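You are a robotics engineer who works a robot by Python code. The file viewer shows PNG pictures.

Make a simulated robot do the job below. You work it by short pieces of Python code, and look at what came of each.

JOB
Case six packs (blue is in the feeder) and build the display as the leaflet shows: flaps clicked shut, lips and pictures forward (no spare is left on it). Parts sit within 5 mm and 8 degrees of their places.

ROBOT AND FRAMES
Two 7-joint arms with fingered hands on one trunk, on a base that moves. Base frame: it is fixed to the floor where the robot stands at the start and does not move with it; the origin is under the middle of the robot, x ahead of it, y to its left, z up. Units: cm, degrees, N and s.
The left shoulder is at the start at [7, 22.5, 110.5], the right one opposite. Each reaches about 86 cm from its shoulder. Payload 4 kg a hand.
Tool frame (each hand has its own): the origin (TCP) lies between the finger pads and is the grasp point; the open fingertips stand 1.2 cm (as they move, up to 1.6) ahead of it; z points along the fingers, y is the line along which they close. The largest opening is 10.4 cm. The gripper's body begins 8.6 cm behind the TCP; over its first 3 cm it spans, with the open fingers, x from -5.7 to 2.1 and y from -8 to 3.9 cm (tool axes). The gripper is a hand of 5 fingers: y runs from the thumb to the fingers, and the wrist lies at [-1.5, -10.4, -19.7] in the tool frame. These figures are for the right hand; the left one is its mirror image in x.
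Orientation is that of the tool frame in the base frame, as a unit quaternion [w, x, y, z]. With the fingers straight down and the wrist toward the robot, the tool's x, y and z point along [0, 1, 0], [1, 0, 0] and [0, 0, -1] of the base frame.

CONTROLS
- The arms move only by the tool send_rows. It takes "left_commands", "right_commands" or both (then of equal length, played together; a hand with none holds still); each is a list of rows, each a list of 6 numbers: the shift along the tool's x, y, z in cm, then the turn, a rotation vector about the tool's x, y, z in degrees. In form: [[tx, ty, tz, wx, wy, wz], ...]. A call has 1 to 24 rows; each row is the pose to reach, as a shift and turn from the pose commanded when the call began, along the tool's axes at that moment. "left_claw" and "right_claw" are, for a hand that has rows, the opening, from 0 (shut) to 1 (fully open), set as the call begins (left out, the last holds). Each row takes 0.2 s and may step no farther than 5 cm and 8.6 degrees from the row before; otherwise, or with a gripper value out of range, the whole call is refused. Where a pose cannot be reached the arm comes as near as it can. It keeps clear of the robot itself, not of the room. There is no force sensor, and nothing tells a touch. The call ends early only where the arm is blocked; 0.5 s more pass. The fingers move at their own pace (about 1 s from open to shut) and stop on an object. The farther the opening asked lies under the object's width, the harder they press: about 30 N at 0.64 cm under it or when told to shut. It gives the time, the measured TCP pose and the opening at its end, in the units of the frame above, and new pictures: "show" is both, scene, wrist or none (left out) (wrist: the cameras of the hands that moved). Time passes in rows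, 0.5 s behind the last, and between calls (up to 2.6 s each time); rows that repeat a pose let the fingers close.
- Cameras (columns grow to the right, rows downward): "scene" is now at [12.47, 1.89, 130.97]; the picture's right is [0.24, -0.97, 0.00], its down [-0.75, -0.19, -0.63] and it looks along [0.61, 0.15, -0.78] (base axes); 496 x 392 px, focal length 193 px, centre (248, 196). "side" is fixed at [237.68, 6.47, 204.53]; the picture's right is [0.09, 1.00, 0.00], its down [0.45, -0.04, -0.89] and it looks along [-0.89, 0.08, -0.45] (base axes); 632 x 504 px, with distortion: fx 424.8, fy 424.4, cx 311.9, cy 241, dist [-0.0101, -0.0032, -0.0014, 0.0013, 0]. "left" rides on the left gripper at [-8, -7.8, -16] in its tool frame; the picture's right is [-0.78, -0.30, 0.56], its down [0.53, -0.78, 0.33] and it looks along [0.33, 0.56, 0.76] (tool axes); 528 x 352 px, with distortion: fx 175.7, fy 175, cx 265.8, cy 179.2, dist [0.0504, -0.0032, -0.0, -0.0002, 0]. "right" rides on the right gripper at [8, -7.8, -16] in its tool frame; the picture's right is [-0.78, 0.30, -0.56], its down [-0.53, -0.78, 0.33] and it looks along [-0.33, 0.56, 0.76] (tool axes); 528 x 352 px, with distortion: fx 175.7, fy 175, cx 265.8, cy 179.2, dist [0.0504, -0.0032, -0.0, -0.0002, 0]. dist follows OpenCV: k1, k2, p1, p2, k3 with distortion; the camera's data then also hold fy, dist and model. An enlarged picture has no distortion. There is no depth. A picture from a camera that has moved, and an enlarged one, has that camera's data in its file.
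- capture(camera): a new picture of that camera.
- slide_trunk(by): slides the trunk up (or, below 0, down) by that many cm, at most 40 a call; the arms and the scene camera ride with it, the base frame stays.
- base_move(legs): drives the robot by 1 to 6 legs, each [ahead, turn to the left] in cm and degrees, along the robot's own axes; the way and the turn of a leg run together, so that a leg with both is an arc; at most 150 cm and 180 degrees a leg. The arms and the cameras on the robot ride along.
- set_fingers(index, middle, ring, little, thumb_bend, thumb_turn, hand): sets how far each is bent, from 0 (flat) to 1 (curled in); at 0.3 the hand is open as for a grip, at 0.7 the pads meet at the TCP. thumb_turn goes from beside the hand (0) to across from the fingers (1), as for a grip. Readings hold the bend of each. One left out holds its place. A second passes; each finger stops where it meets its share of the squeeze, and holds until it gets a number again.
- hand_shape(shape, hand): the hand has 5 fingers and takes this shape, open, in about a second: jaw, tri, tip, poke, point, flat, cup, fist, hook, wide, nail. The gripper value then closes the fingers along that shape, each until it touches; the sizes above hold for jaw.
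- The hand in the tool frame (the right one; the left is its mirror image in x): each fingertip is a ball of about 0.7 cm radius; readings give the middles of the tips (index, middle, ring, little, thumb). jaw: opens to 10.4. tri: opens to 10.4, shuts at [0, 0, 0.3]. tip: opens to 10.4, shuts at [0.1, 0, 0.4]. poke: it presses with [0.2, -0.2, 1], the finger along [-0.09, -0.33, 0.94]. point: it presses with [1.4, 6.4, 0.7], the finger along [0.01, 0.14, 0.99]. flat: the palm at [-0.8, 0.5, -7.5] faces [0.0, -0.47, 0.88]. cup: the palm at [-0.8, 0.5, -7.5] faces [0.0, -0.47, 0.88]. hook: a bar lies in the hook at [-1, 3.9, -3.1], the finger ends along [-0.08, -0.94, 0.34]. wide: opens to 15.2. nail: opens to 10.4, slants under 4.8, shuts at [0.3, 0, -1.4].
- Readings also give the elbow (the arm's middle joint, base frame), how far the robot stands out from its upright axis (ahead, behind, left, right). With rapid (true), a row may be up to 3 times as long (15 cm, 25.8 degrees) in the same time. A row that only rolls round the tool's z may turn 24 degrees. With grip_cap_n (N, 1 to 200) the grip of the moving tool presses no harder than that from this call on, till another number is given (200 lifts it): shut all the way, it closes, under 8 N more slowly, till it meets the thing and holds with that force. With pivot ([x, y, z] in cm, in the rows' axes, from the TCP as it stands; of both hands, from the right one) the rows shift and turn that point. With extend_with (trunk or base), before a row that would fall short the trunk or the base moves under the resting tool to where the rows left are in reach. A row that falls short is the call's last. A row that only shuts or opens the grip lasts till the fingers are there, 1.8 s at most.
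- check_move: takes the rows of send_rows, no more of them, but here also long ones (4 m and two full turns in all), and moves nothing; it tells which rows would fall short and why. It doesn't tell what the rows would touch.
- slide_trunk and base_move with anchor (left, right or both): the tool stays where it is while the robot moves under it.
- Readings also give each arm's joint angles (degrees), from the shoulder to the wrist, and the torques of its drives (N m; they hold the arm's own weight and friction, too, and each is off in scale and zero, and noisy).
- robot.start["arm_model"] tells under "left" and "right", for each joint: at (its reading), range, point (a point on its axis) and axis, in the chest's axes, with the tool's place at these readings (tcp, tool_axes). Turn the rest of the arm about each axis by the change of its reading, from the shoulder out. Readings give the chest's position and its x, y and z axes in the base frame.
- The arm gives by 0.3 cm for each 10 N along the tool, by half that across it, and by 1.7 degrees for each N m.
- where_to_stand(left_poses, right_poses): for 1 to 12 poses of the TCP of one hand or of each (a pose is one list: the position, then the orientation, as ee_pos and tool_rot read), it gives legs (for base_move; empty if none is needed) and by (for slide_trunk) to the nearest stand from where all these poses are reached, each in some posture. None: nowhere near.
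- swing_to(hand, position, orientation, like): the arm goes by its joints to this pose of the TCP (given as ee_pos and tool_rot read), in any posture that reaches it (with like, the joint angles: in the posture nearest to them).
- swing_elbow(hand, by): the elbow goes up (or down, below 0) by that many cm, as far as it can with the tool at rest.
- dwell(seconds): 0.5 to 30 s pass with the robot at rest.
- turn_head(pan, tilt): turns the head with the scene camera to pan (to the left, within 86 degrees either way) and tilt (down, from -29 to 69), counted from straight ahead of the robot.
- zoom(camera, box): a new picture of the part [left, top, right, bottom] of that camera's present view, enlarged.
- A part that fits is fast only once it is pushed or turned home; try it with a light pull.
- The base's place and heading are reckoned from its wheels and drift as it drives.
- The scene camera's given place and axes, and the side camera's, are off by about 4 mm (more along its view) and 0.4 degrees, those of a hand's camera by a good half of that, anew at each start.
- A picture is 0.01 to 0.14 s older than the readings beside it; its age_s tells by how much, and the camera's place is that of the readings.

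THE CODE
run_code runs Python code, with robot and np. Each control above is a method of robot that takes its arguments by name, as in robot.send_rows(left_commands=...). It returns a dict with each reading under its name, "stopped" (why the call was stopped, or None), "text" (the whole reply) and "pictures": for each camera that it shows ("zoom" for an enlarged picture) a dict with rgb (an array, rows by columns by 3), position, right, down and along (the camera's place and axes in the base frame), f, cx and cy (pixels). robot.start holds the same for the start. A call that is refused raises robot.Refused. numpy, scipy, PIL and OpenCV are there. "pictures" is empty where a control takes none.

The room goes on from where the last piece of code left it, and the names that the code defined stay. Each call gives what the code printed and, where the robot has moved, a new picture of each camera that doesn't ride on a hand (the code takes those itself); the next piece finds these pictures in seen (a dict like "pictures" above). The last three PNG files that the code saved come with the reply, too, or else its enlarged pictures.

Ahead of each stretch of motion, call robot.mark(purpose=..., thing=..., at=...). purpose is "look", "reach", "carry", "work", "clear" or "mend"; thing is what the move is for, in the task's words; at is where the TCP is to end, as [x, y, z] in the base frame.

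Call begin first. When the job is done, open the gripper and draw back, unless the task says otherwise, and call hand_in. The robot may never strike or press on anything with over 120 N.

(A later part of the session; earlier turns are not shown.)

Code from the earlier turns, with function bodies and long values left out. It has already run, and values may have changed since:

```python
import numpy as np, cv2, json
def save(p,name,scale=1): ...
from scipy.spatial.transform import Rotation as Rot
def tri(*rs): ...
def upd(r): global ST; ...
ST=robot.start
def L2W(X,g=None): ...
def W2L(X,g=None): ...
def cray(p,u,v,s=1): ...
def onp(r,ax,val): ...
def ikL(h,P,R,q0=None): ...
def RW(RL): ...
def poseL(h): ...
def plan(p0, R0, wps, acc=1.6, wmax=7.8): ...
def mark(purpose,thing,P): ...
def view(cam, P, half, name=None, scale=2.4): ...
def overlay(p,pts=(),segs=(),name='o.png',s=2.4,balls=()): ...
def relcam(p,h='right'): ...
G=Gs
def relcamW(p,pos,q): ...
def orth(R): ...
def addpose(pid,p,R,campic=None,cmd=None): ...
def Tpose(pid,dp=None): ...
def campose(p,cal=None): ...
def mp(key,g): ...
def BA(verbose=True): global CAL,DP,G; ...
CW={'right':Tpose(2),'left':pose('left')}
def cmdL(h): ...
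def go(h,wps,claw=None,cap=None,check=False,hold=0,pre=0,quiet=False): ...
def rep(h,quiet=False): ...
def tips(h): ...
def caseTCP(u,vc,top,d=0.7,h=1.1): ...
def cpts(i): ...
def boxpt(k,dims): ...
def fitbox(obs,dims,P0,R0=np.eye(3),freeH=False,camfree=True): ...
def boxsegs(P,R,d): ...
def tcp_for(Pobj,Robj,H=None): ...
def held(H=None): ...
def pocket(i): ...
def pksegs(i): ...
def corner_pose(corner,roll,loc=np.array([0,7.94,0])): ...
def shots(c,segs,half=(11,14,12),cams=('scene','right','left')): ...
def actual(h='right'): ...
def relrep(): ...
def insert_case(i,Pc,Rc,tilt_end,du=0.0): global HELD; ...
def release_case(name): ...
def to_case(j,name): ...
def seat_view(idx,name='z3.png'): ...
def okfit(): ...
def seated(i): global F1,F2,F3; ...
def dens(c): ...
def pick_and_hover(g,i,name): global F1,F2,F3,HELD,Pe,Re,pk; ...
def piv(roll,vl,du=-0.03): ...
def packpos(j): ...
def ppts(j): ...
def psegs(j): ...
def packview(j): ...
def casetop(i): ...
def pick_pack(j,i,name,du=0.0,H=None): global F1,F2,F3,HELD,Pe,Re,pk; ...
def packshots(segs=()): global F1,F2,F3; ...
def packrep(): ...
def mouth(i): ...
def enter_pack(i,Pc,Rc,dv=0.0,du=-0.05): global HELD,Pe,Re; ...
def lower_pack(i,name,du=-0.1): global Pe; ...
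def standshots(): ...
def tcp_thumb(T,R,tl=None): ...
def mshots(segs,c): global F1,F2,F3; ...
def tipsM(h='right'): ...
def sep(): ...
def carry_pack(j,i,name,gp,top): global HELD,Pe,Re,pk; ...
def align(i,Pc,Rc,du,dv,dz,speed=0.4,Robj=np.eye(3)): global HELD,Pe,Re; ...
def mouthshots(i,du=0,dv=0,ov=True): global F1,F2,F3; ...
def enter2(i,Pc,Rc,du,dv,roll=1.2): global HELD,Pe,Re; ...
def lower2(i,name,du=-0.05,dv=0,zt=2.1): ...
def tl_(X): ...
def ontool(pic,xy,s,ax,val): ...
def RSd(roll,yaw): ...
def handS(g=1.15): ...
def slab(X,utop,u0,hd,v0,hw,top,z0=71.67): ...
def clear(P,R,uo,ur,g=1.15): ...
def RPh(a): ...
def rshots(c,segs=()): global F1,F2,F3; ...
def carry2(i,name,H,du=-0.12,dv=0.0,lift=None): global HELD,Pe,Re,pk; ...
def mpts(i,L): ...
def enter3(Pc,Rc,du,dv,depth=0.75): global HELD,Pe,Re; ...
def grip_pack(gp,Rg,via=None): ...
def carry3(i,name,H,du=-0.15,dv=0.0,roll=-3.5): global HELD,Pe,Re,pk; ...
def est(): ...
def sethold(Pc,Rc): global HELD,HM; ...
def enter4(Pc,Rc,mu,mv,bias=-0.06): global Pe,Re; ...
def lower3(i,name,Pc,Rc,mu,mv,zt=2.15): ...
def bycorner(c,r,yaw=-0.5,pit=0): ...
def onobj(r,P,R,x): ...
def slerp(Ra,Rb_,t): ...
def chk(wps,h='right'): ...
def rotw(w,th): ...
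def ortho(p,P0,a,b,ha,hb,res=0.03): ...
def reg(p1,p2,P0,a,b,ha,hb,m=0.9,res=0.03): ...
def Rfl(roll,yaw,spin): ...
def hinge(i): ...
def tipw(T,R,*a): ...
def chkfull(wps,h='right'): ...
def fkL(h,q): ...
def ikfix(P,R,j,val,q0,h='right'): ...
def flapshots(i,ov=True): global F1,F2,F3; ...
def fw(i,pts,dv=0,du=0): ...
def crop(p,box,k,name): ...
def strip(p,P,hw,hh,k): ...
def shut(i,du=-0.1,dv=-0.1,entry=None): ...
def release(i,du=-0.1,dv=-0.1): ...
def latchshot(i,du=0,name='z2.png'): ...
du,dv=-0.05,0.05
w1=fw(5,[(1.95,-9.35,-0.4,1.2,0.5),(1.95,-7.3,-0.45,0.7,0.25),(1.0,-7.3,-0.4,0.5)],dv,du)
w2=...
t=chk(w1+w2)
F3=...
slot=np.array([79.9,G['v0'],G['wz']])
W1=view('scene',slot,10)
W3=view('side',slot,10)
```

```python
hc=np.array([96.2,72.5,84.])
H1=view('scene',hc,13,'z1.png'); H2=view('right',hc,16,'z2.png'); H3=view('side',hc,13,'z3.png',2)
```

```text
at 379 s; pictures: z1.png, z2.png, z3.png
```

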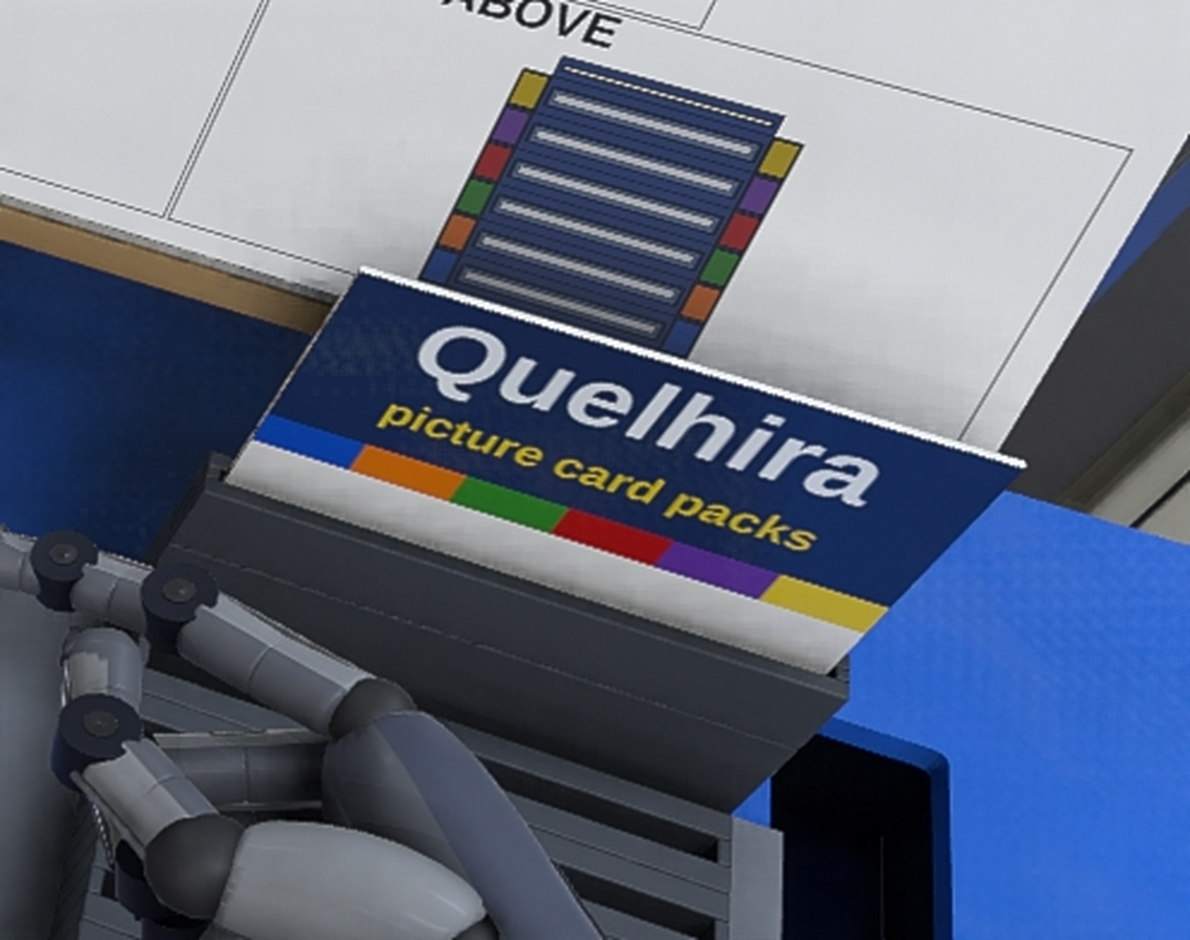

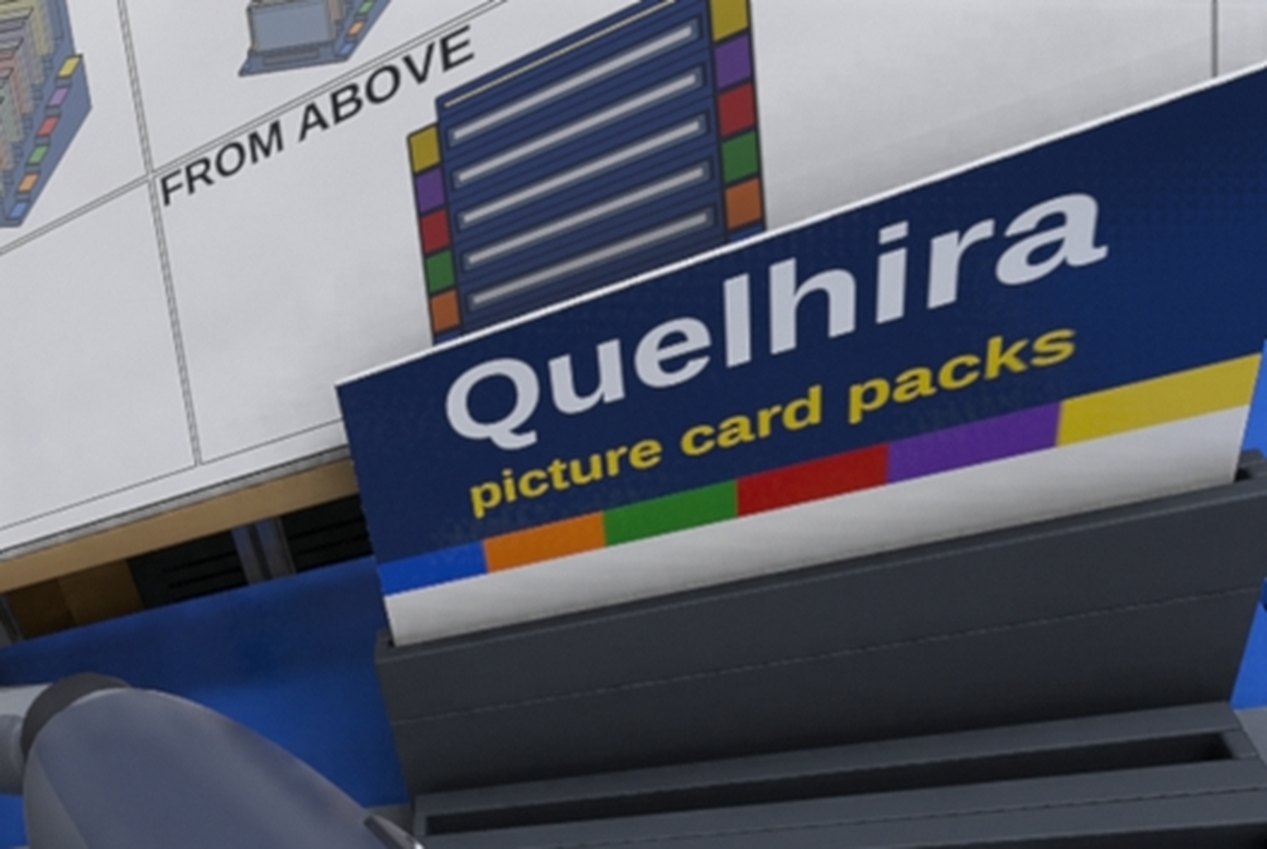

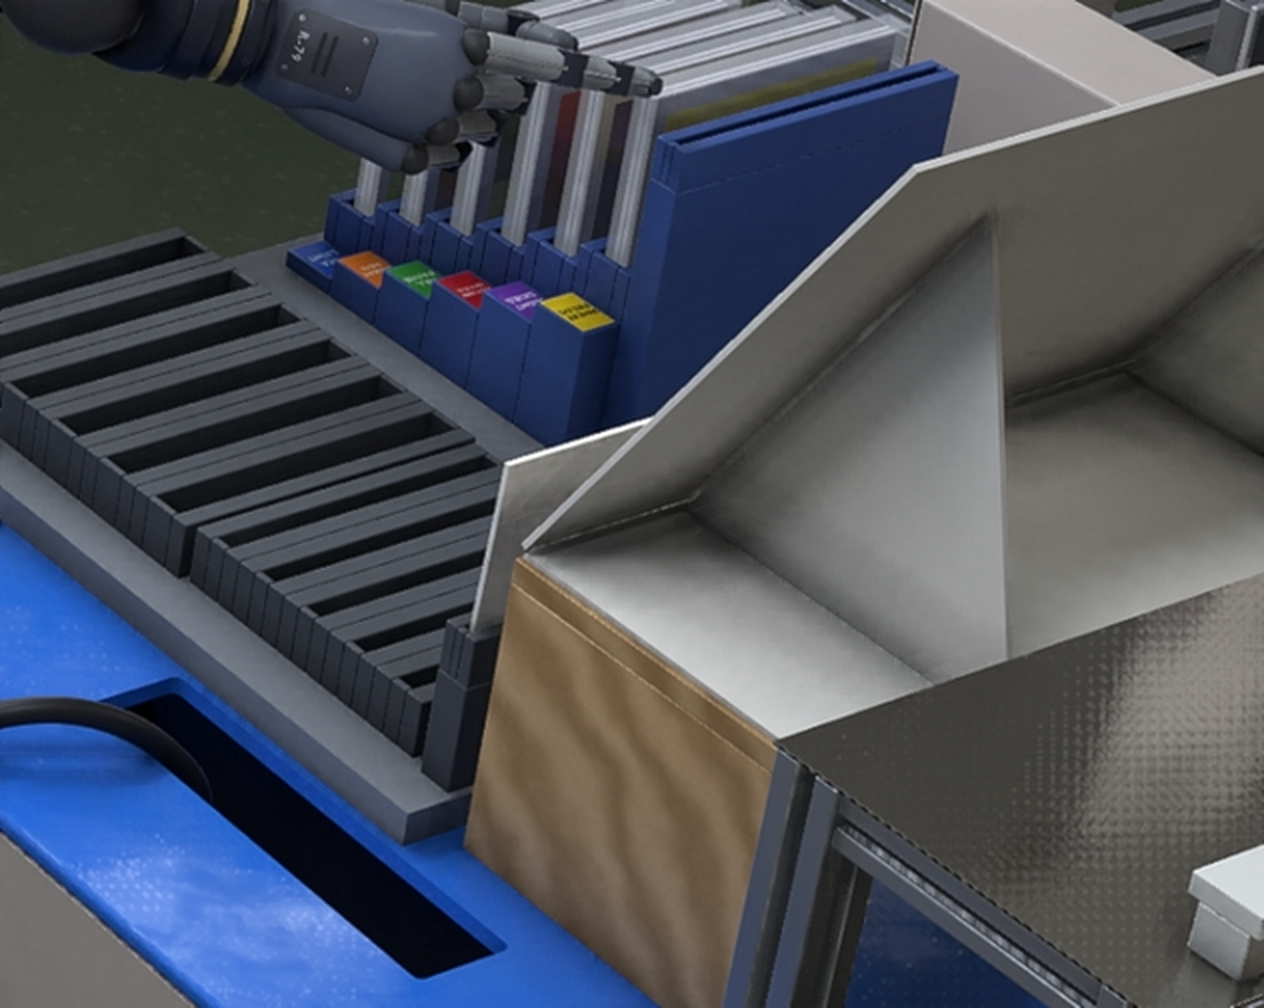

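```python
print('tFL',tri(cray(H1,358,272,2.4),cray(H2,335,387,2.4)))
print('tFR',tri(cray(H1,1024,468,2.4),cray(H3,504,463,2)))
print('rim L',tri(cray(H1,224,482,2.4),cray(H2,394,645,2.4)))
print('rim R',tri(cray(H1,828,676,2.4),cray(H2,1234,481,2.4),cray(H3,470,629,2)))
print('band L',tri(cray(H1,252,440,2.4),cray(H2,385,597,2.4)),'band R',tri(cray(H1,862,633,2.4),cray(H2,1249,405,2.4)))
print('leaflet a',tri(cray(H1,168,216,2.4),cray(H2,198,463,2.4)))
print('leaflet b',tri(cray(H1,561,57,2.4),cray(H2,437,96,2.4)))
print('leaflet c',tri(cray(H1,524,68,2.4),cray(H2,408,136,2.4)))
for n,a,b in (('wall FL',(272,381),(755,452)),('wall BL',(288,339),(780,466)),('wall BR',(940,562),(503,546)),('wall FR',(926,609),(479,529))):
    print(n,tri(cray(W1,*a,2.4),cray(W3,*b,2)),onp(cray(W1,*a,2.4),2,G['wz']))
for n,a in (('slot BL',(293,357)),('slot FL',(288,368)),('slot BR',(922,571)),('slot FR',(916,585))): print(n,onp(cray(W1,*a,2.4),2,G['wz']))
print('slot depth',onp(cray(W3,496,586,2),1,G['v0']-8.54))
```

```text
tFL (array([96.25, 80.58, 88.32]), [0.03, 0.03])
tFR (array([96.42, 64.52, 88.23]), [0.01, 0.01])
rim L (array([95.68, 80.57, 79.97]), [0.07, 0.07])
rim R (array([96.14, 64.52, 79.65]), [0.14, 0.12, 0.03])
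band L (array([95.89, 80.53, 81.65]), [0.04, 0.04]) band R (array([95.56, 64.86, 81.96]), [0.01, 0.01])
leaflet a (array([98.59, 85.12, 86.39]), [0.01, 0.01])
leaflet b (array([102.14,  77.82,  92.53]), [0.04, 0.04])
leaflet c (array([101.93,  78.53,  92.  ]), [0.01, 0.01])
wall FL (array([ 79.09, 106.25,  88.88]), [0.1, 0.1]) [ 79.04 106.18  88.82]
wall BL (array([ 80.65, 106.31,  88.91]), [0.04, 0.04]) [ 80.69 106.29  88.82]
wall BR (array([80.63, 89.19, 88.83]), [0.01, 0.01]) [80.65 89.2  88.82]
wall FR (array([78.97, 89.25, 88.86]), [0.03, 0.03]) [78.98 89.23 88.82]
slot BL [ 80.12 105.96  88.82]
slot FL [ 79.68 105.95  88.82]
slot BR [80.16 89.55 88.82]
slot FR [79.64 89.6  88.82]
slot depth [80.63 89.21 86.69]
at 379 s; pictures: none, as the robot has not moved
```

```python
RH=RPh(6); gH=np.array([95.6,72.55,87.3]); slot=np.array([79.9,97.77,88.83])
p0,R0=cmdL('right')
w1=[(p0+[1,-3.5,1.5],R0,1.5,2.0),(np.array([85,76,97.]),slerp(R0,RH,0.7),3.0)]
w2=[(np.array([95.6,72.55,91.5]),RH,2.5,1.0),(np.array([96.2,72.55,89.3]),RH,1.0)]
w3=[(gH,RH,0.6),(gH+[0,0,5],RH,1.0),(slot+[0,0,12],RPh(2),3.0),(slot+[0,0,7.4],RPh(0),3.0)]
print(chk(w1)); print(chk(w1+w2)); print(chk(w1+w2+w3))
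q=None
for P,R in plan(p0,R0,w1+w2)[::2]:
    r=ikL('right',P,R,q); q=r[0]; print(P.round(1),r[0],r[1],r[2],r[3])
```

```text
every row is in reach
every row is in reach
every row is in reach
[72.5 86.5 90.5] [  6.  79. -53. 105.  71.  26.  66.] 0.0 39 [ 49.  48. 115.]
[73.6 84.1 91.6] [  8.  83. -54. 105.  68.  28.  72.] 0.0 39 [ 49.  47. 118.]
[77.  81.5 93.3] [ 12.  90. -51. 108.  82.  12.  57.] 0.0 36 [ 49.  47. 122.]
[80.7 78.9 95. ] [ 23.  91. -51. 108.  46. -10.  88.] 0.0 36 [ 49.  46. 123.]
[84.4 76.4 96.7] [ 21.  87. -36. 106.  57. -33.  67.] 0.0 38 [ 50.  47. 121.]
[88.6 74.8 95.1] [ 32.  78. -41.  98.  53. -45.  58.] 0.0 46 [ 52.  49. 117.]
[92.8 73.4 92.9] [ 42.  70. -49.  87.  47. -50.  51.] 0.0 57 [ 55.  52. 115.]
[95.7 72.6 91.1] [ 46.  64. -51.  78.  43. -51.  47.] 0.0 64 [ 57.  55. 113.]
[96.2 72.6 89.3] [ 44.  62. -49.  75.  42. -50.  46.] 0.0 65 [ 57.  56. 112.]
at 379 s; pictures: scene, side
```

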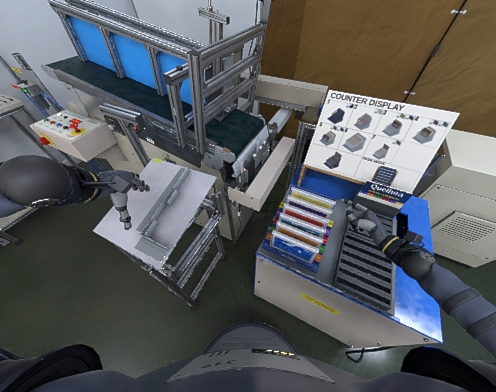

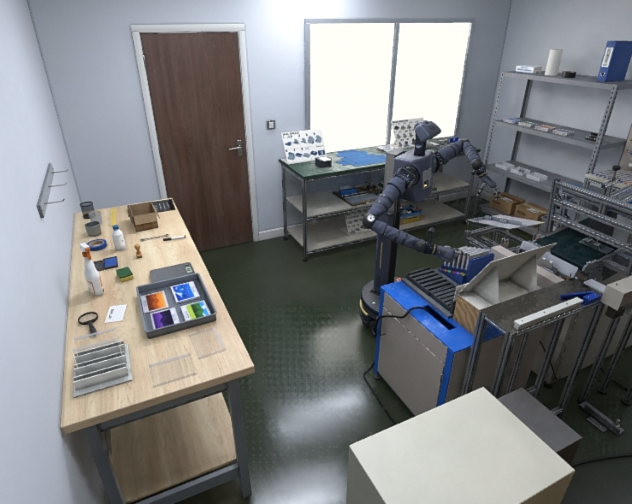

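```python
mark('reach','header card',gH)
go('right',w1)
r=upd(robot.hand_shape(shape='tri',hand='right'))
w2=[(np.array([94.6,72.55,92.5]),RH,2.2,1.5),(np.array([96.1,72.55,89.7]),RH,1.0)]
if go('right',w2+w3,check=True):
    go('right',w2,claw=0.15,cap=14); print(sep(),tipsM()[[0,1,4]])
    b=[(t,0.7) for t in tipsM()[[0,1,4]]]; segs=[(np.array([96.25,80.58,88.32]),np.array([96.42,64.52,88.23]))]
    H2=view('right',hc+[0,0,4],10); H1=view('scene',hc+[0,0,4],10); H3=view('side',hc+[0,0,4],10)
    overlay(H1,segs=segs,balls=b,name='z1.png',s=2); overlay(H2,segs=segs,balls=b,name='z2.png'); overlay(H3,segs=segs,balls=b,name='z3.png',s=2)
```

```text
t=382.5 right cmd [85. 76. 97.] err [ 0.22 -0.07 -0.03 -0.37  0.   -0.19] gap 0.0 q [-32, 114, -2, 105, 37, -16, 108] chest 123.02
31 rows; right hand would fall short: row 6, 7 (row 6: joint 1 at its end (1 is at the shoulder); short by 1.3 cm and 0.0 degrees; another posture of the arm reaches the last pose; with extend_with the robot looks for a place from which the rows are in reach)
at 384 s; pictures: scene, side
```

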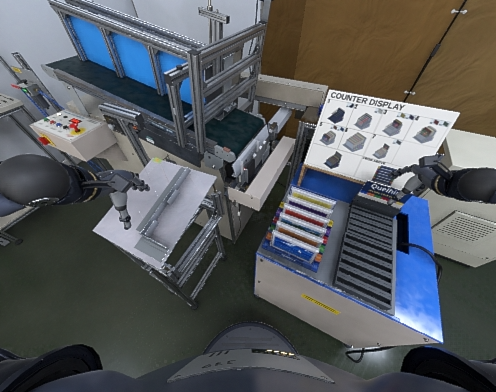

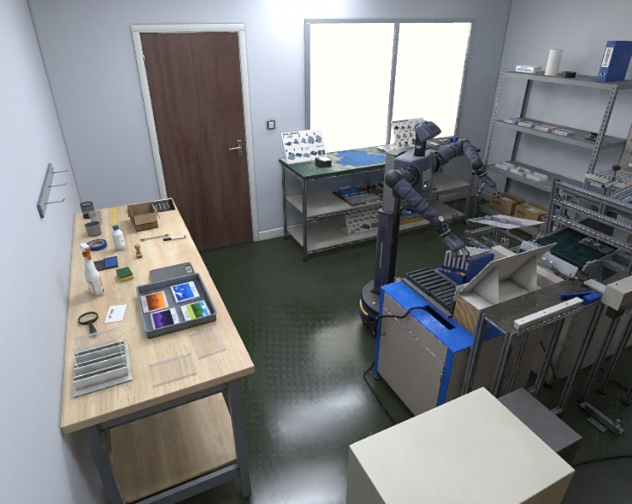

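```python
q0=np.array(ST['right_joint angles']); P,R=cmdL('right'); q=q0.copy(); print(q0,W2L(ST['right_elbow']))
for j2 in range(110,30,-8):
    q,e=ikfix(P,R,1,j2,q); print(q.round(0),round(e,2),fkL('right',q)[2].round(0))
print(chk(w2)); print(chk(w2+w3[:1]))
for like in ([21,87,-36,106,57,-33,67],[20,50,-20,106,60,-60,50]):
    for PP,RR in ((P,R),(np.array([90,73.5,96.]),RH)):
        qq,e=ikfix(PP,RR,1,like[1],np.array(like,float)); path=[fkL('right',q0+(qq-q0)*t) for t in np.linspace(0,1,9)]
        print(qq.round(0),round(e,2),[p[0].round(0).tolist() for p in path])
```

```text
[-32.2 113.7  -2.1 105.1  37.  -15.5 108.6] [ 54.23  52.17 133.14]
[-31. 110.  -1. 105.  43. -17.  99.] 0.0 [ 54.  51. 132.]
[-32. 102.   7. 105.  53. -24.  83.] 0.0 [ 52.  49. 128.]
[-55.  94.  36. 105.  56. -31.  72.] 0.0 [ 51.  48. 124.]
[ 23.  86. -36. 105.  57. -36.  65.] 0.0 [ 50.  47. 120.]
[  0.  78.  -7. 105.  57. -44.  58.] 0.0 [ 49.  48. 116.]
[ -1.  70.   1. 105.  55. -51.  51.] 0.0 [ 49.  49. 112.]
[  0.  62.   7. 105.  53. -58.  45.] 0.0 [ 48.  50. 108.]
[  3.  54.  11. 105.  50. -65.  39.] 0.0 [ 48.  53. 104.]
[  6.  46.  16. 105.  46. -71.  33.] 0.0 [ 47.  56. 101.]
[  9.  38.  20. 105.  41. -77.  26.] 0.0 [48. 59. 98.]
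every row is in reach
right hand would fall short: row 11, 12, 13, 14 (row 11: joint 1 at its end (1 is at the shoulder); short by 0.6 cm and 0.0 degrees; another posture of the arm reaches the last pose; with extend_with the robot looks for a place from which the rows are in reach)
[ 39.  87. -53. 105.  57. -35.  67.] 0.0 [[85.0, 76.0, 97.0], [86.0, 73.0, 98.0], [86.0, 71.0, 99.0], [86.0, 69.0, 99.0], [86.0, 69.0, 98.0], [86.0, 70.0, 98.0], [86.0, 71.0, 97.0], [85.0, 73.0, 97.0], [85.0, 76.0, 97.0]]
[ 76.  85. -90. 104.  46. -48.  65.] 4.47 [[85.0, 76.0, 97.0], [87.0, 71.0, 99.0], [87.0, 67.0, 99.0], [87.0, 64.0, 99.0], [86.0, 64.0, 98.0], [86.0, 64.0, 96.0], [86.0, 66.0, 96.0], [87.0, 69.0, 96.0], [87.0, 71.0, 97.0]]
[  4.  50.  13. 105.  48. -68.  36.] 0.0 [[85.0, 76.0, 97.0], [87.0, 74.0, 98.0], [88.0, 73.0, 99.0], [88.0, 72.0, 99.0], [88.0, 71.0, 99.0], [88.0, 71.0, 99.0], [87.0, 72.0, 98.0], [86.0, 74.0, 97.0], [85.0, 76.0, 97.0]]
[ 20.  50.  -2.  97.  29. -76.  32.] 0.0 [[85.0, 76.0, 97.0], [88.0, 73.0, 99.0], [89.0, 70.0, 100.0], [90.0, 67.0, 100.0], [91.0, 66.0, 99.0], [91.0, 66.0, 98.0], [91.0, 67.0, 97.0], [91.0, 70.0, 96.0], [90.0, 74.0, 96.0]]
at 384 s; pictures: scene, side
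```

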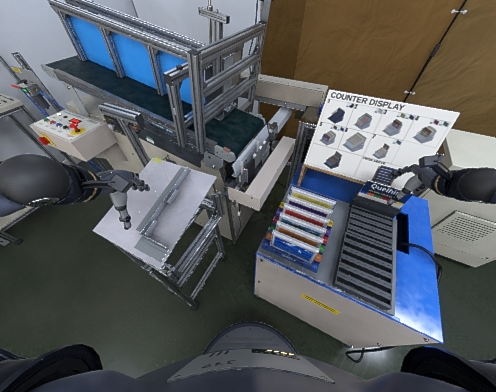

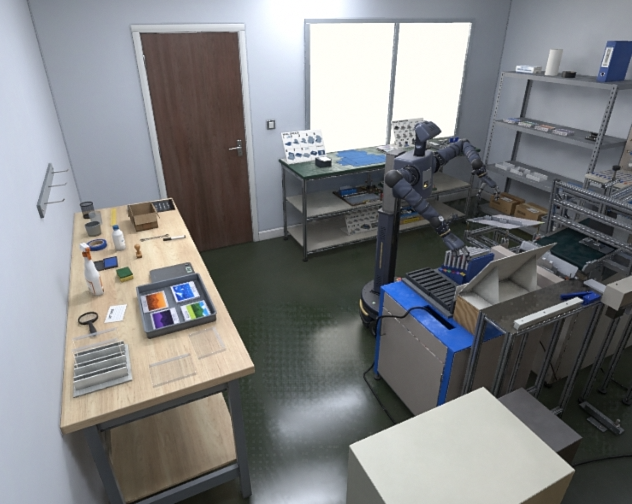

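```python
PP=np.array([88.5,74,96.5]); qq,e=ikfix(PP,RH,1,52,np.array([15,52,0,100,40,-70,35.])); print(qq.round(0),e)
qw=Rot.from_matrix(RW(RH)).as_quat(); qw=[float(qw[3]),float(qw[0]),float(qw[1]),float(qw[2])]
r=upd(robot.swing_to(hand='right',position=[float(x) for x in L2W(PP)],orientation=qw,like=[float(x) for x in qq])); print(r['stopped'])
CW['right']=(L2W(PP),RW(RH)); rep('right')
w2=[(np.array([94.4,72.6,93.0]),RH,1.6,1.5),(np.array([96.1,72.55,89.7]),RH,1.0)]
if go('right',w2+w3,check=True):
    go('right',w2,claw=0.15,cap=14); print(sep(),tipsM()[[0,1,4]])
    b=[(t,0.7) for t in tipsM()[[0,1,4]]]; segs=[(np.array([96.25,80.58,88.32]),np.array([96.42,64.52,88.23]))]
    H2=view('right',hc+[0,0,4],10); H1=view('scene',hc+[0,0,4],10); H3=view('side',hc+[0,0,4],10)
    overlay(H1,segs=segs,balls=b,name='z1.png',s=2); overlay(H2,segs=segs,balls=b,name='z2.png'); overlay(H3,segs=segs,balls=b,name='z3.png',s=2)
```

```text
[ 18.  52.  -3. 101.  30. -77.  35.] 2.8302479993006763e-13
None
t=386.4 right cmd [88.5 74.  96.5] err [-0.09  0.   -0.07  0.15  0.22 -0.3 ] gap 9.83 q [19, 51, -3, 100, 30, -78, 35] chest 123.04
31 rows; every row is in reach
t=388.7 right cmd [96.1  72.55 89.7 ] err [-0.01  0.05  0.16  0.06  0.15 -0.3 ] gap 1.58 q [29, 45, -9, 76, 27, -62, 26] chest 123.04
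(np.float64(3.02), [[0.85, 1.51, 0.39], [-0.94, 1.45, 0.3], [-0.02, -1.54, 0.29]]) [[97.64 73.44 89.63]
 [97.56 71.65 89.71]
 [94.59 72.59 89.41]]
at 389 s; pictures: scene, side, z1.png, z2.png, z3.png
```

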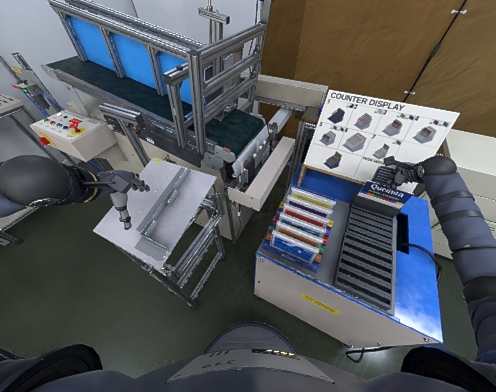

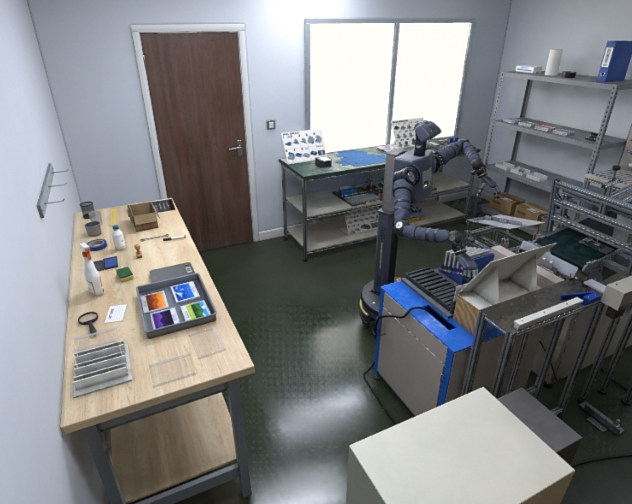

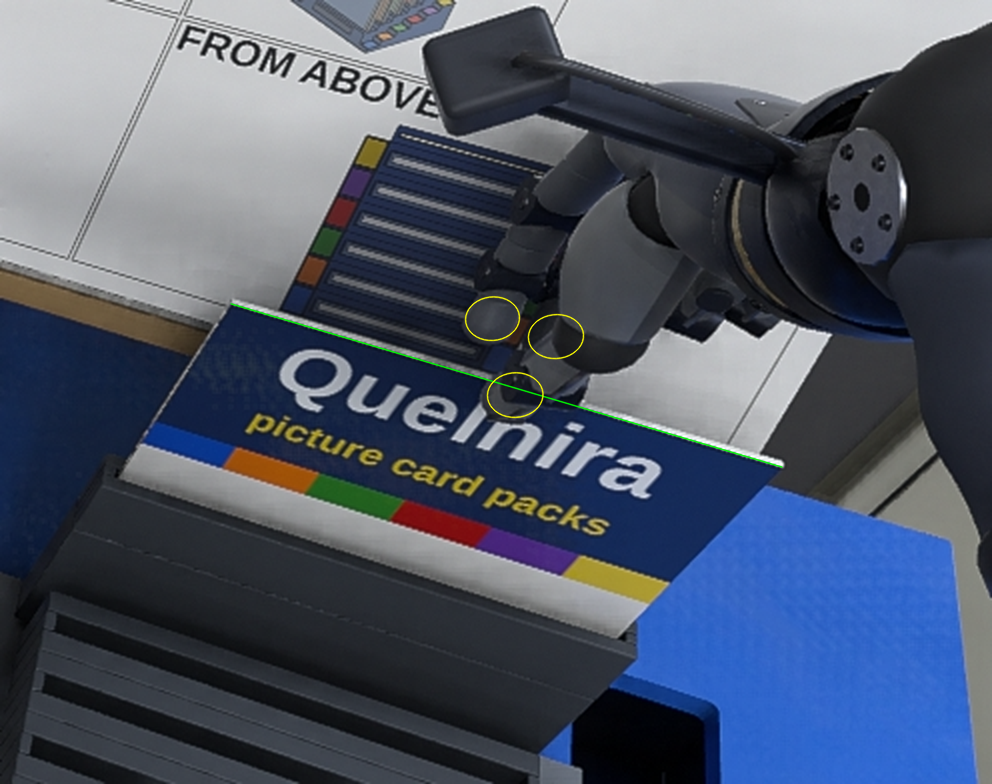

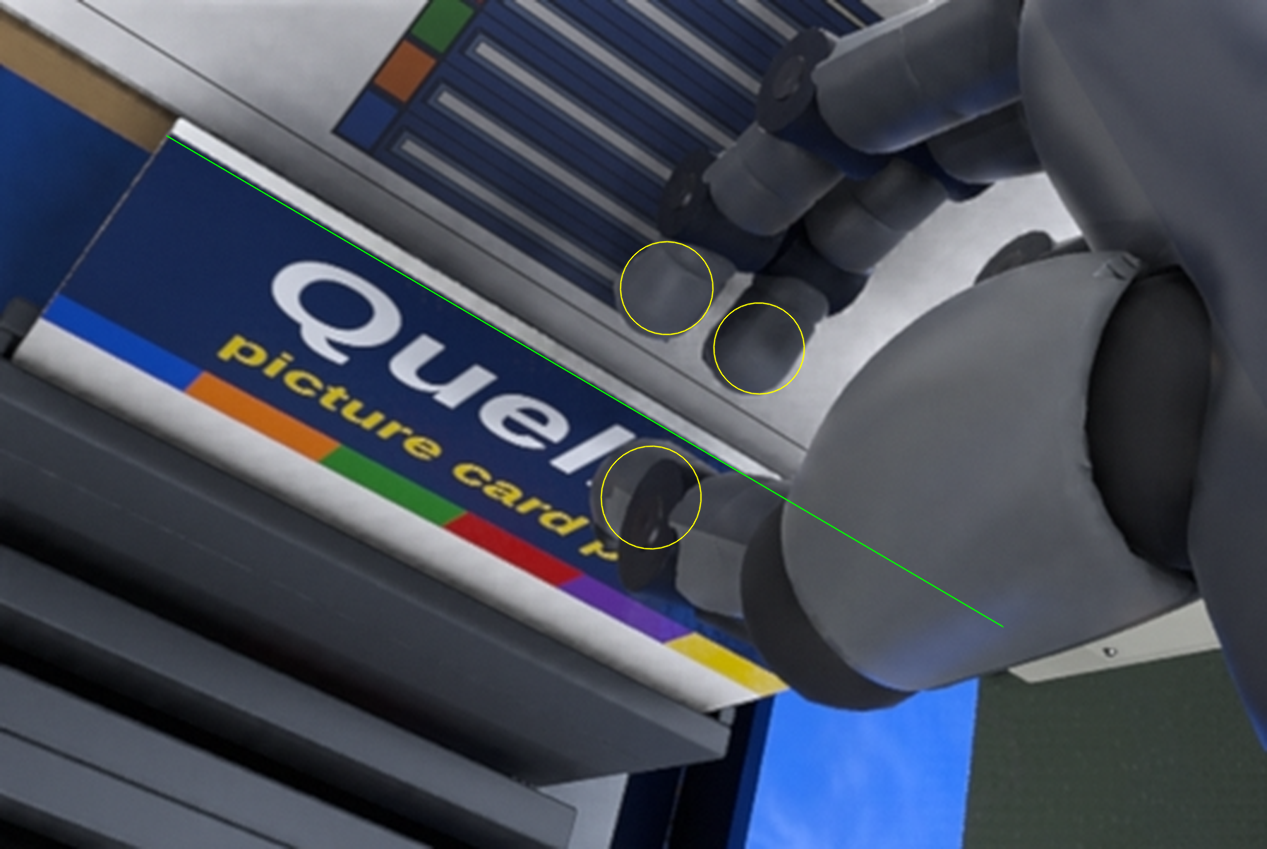

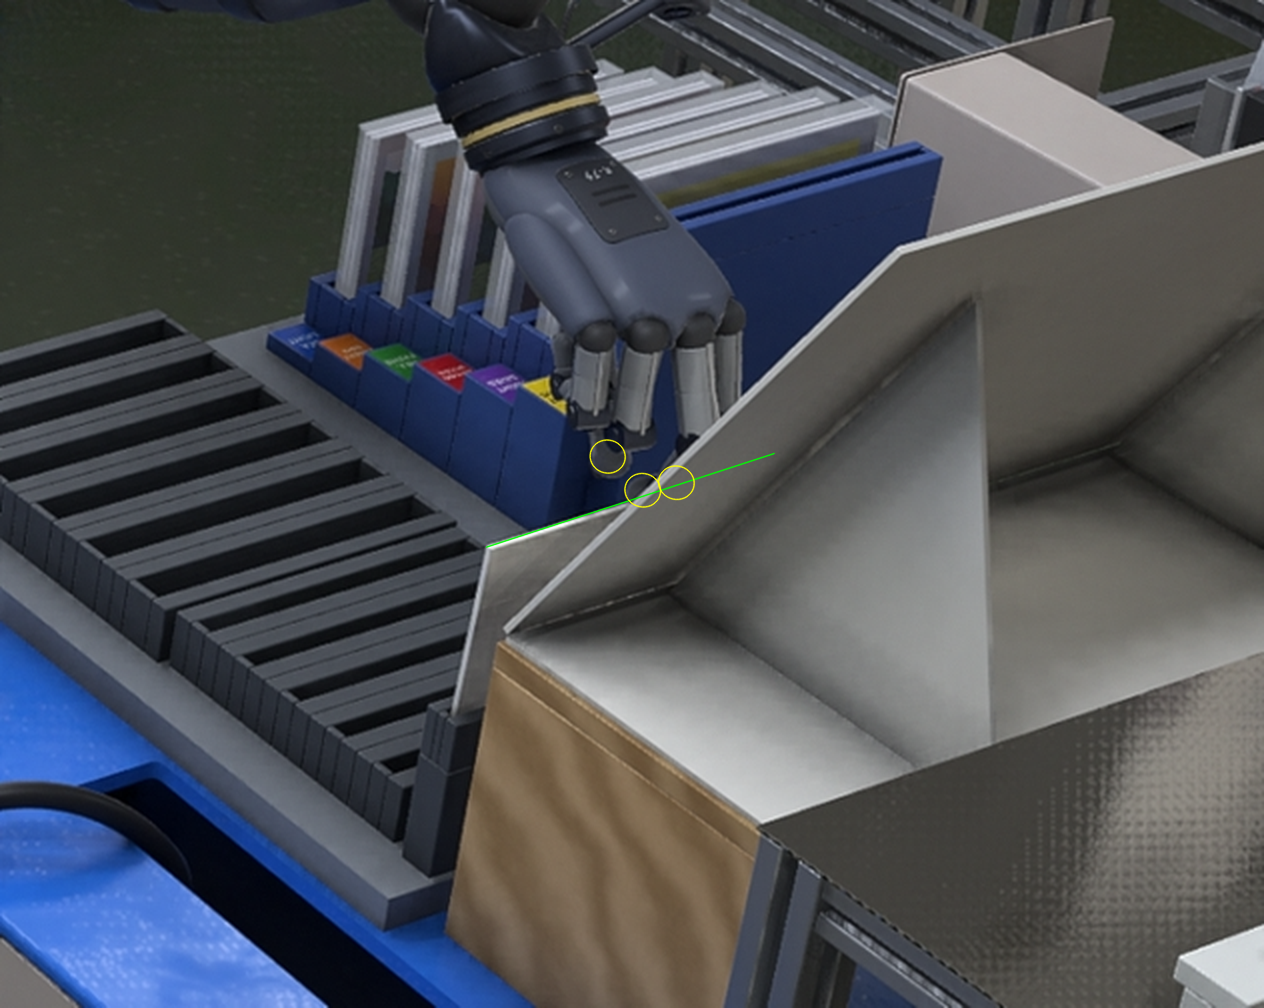

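```python
gH=np.array([95.68,72.55,87.15])
go('right',[(np.array([96.08,72.55,88.3]),RH,0.6,0.3),(gH,RH,0.45)])
go('right',[],claw=0.0,cap=14,hold=1); print(sep(),tipsM()[[0,1,4]])
H2=view('right',hc+[0,0,2],12,'z2.png'); H1=view('scene',hc+[0,0,2],12,'z1.png',2); H3=view('side',hc+[0,0,4],10,'z3.png',2)
```

```text
t=390.4 right cmd [95.68 72.55 87.15] err [ 0.09  0.05  0.03  0.06  0.15 -0.3 ] gap 1.45 q [27, 44, -10, 74, 26, -59, 26] chest 123.04
t=391.7 right cmd [95.68 72.55 87.15] err [ 0.11  0.04 -0.01  0.06  0.15 -0.3 ] gap 0.01 q [27, 44, -10, 74, 26, -59, 26] chest 123.04
(np.float64(1.27), [[0.91, 0.56, 0.4], [-0.91, 0.44, 0.28], [0.02, -0.77, 0.39]]) [[96.39 73.5  86.8 ]
 [96.25 71.68 86.91]
 [95.06 72.61 86.67]]
at 392 s; pictures: scene, side, z2.png, z1.png, z3.png
```

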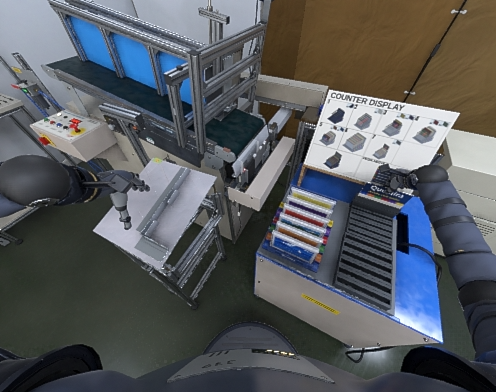

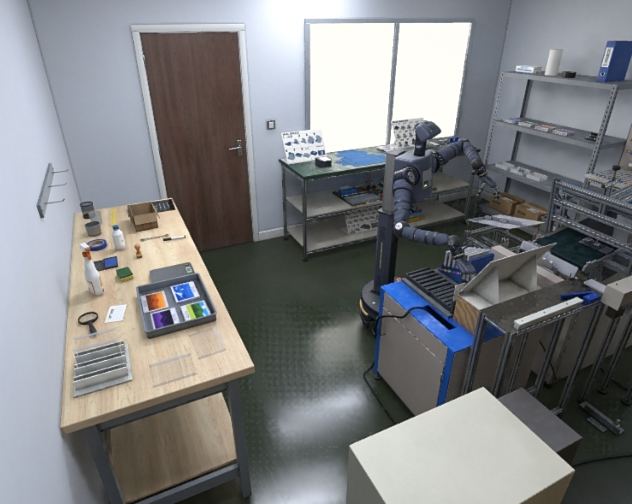

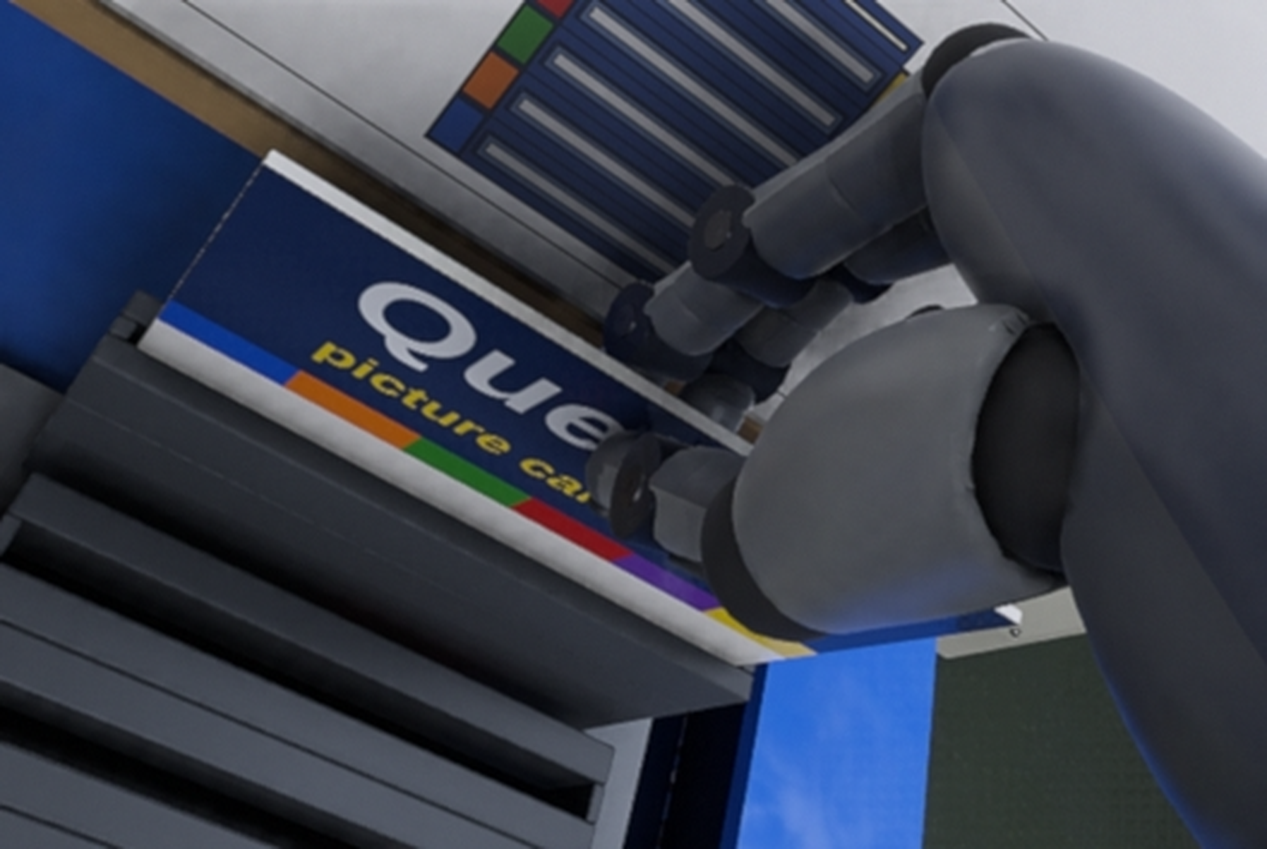

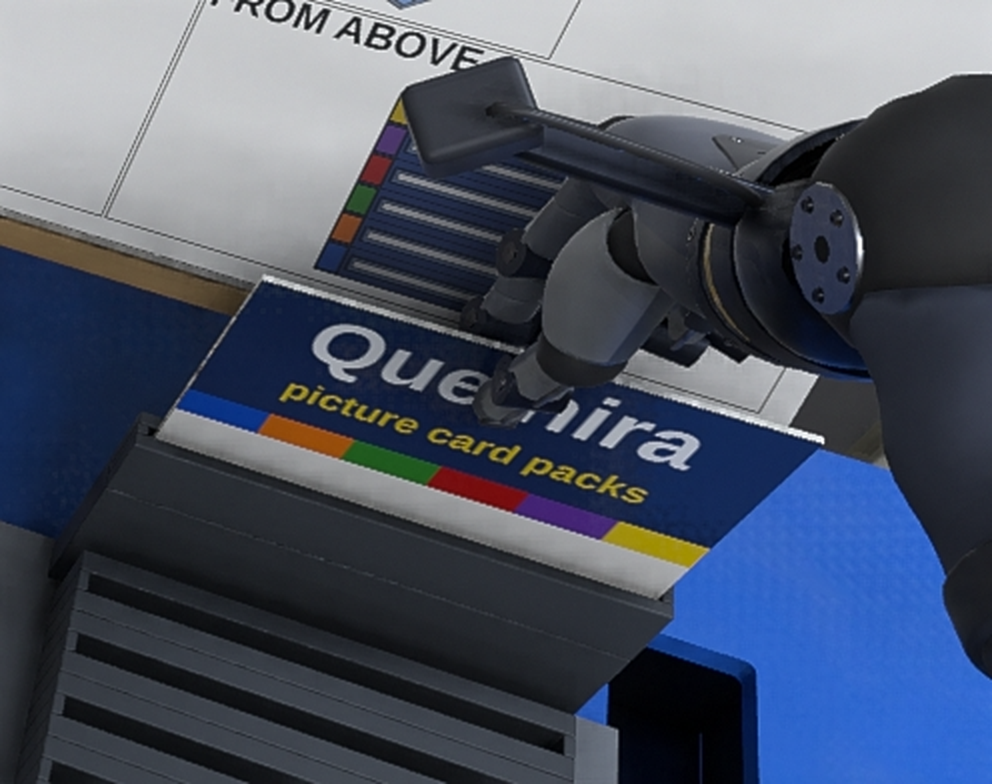

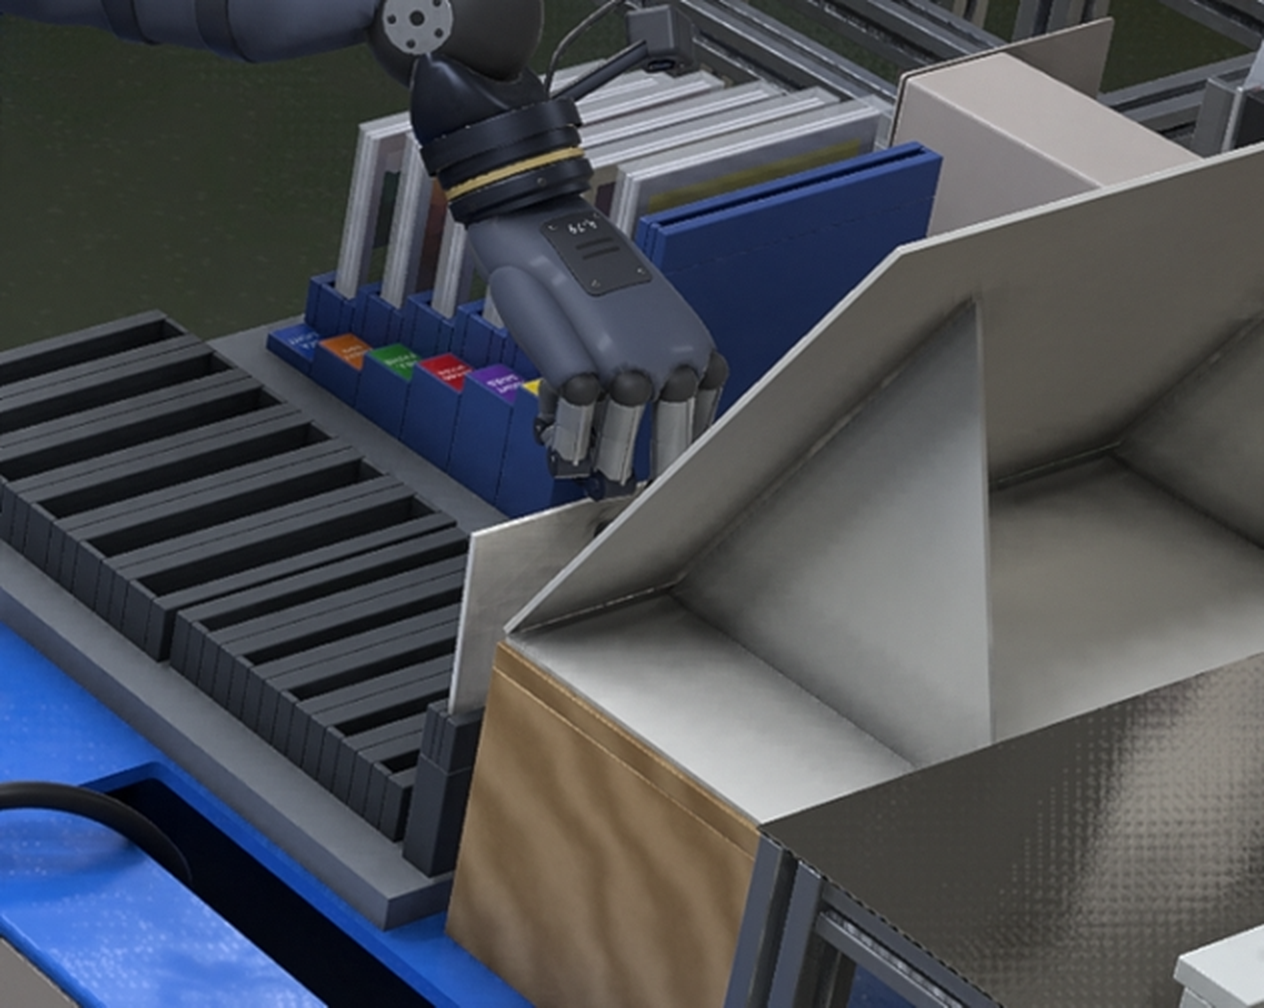

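```python
HD=(0.15,8.02,10.6)
mark('carry','header card',slot+[0,0,11.7])
go('right',[(gH+[-0.15,0,3.6],RH,0.8)]); print(sep())
F1=view('scene',hc+[0,0,2],13,'z1.png'); F2=view('right',hc+[0,0,2],15,'z2.png'); F3=view('side',hc+[0,0,4],10,'z3.png',2)
```

```text
t=393.2 right cmd [95.53 72.55 90.75] err [ 0.21 -0.02 -0.06  0.11  0.06  0.11] gap 0.01 q [28, 46, -9, 78, 28, -64, 26] chest 123.04
(np.float64(1.3), [[0.89, 0.45, 0.41], [-0.91, 0.61, 0.33], [0.02, -0.77, 0.39]])
at 393 s; pictures: scene, side, z1.png, z2.png, z3.png
```

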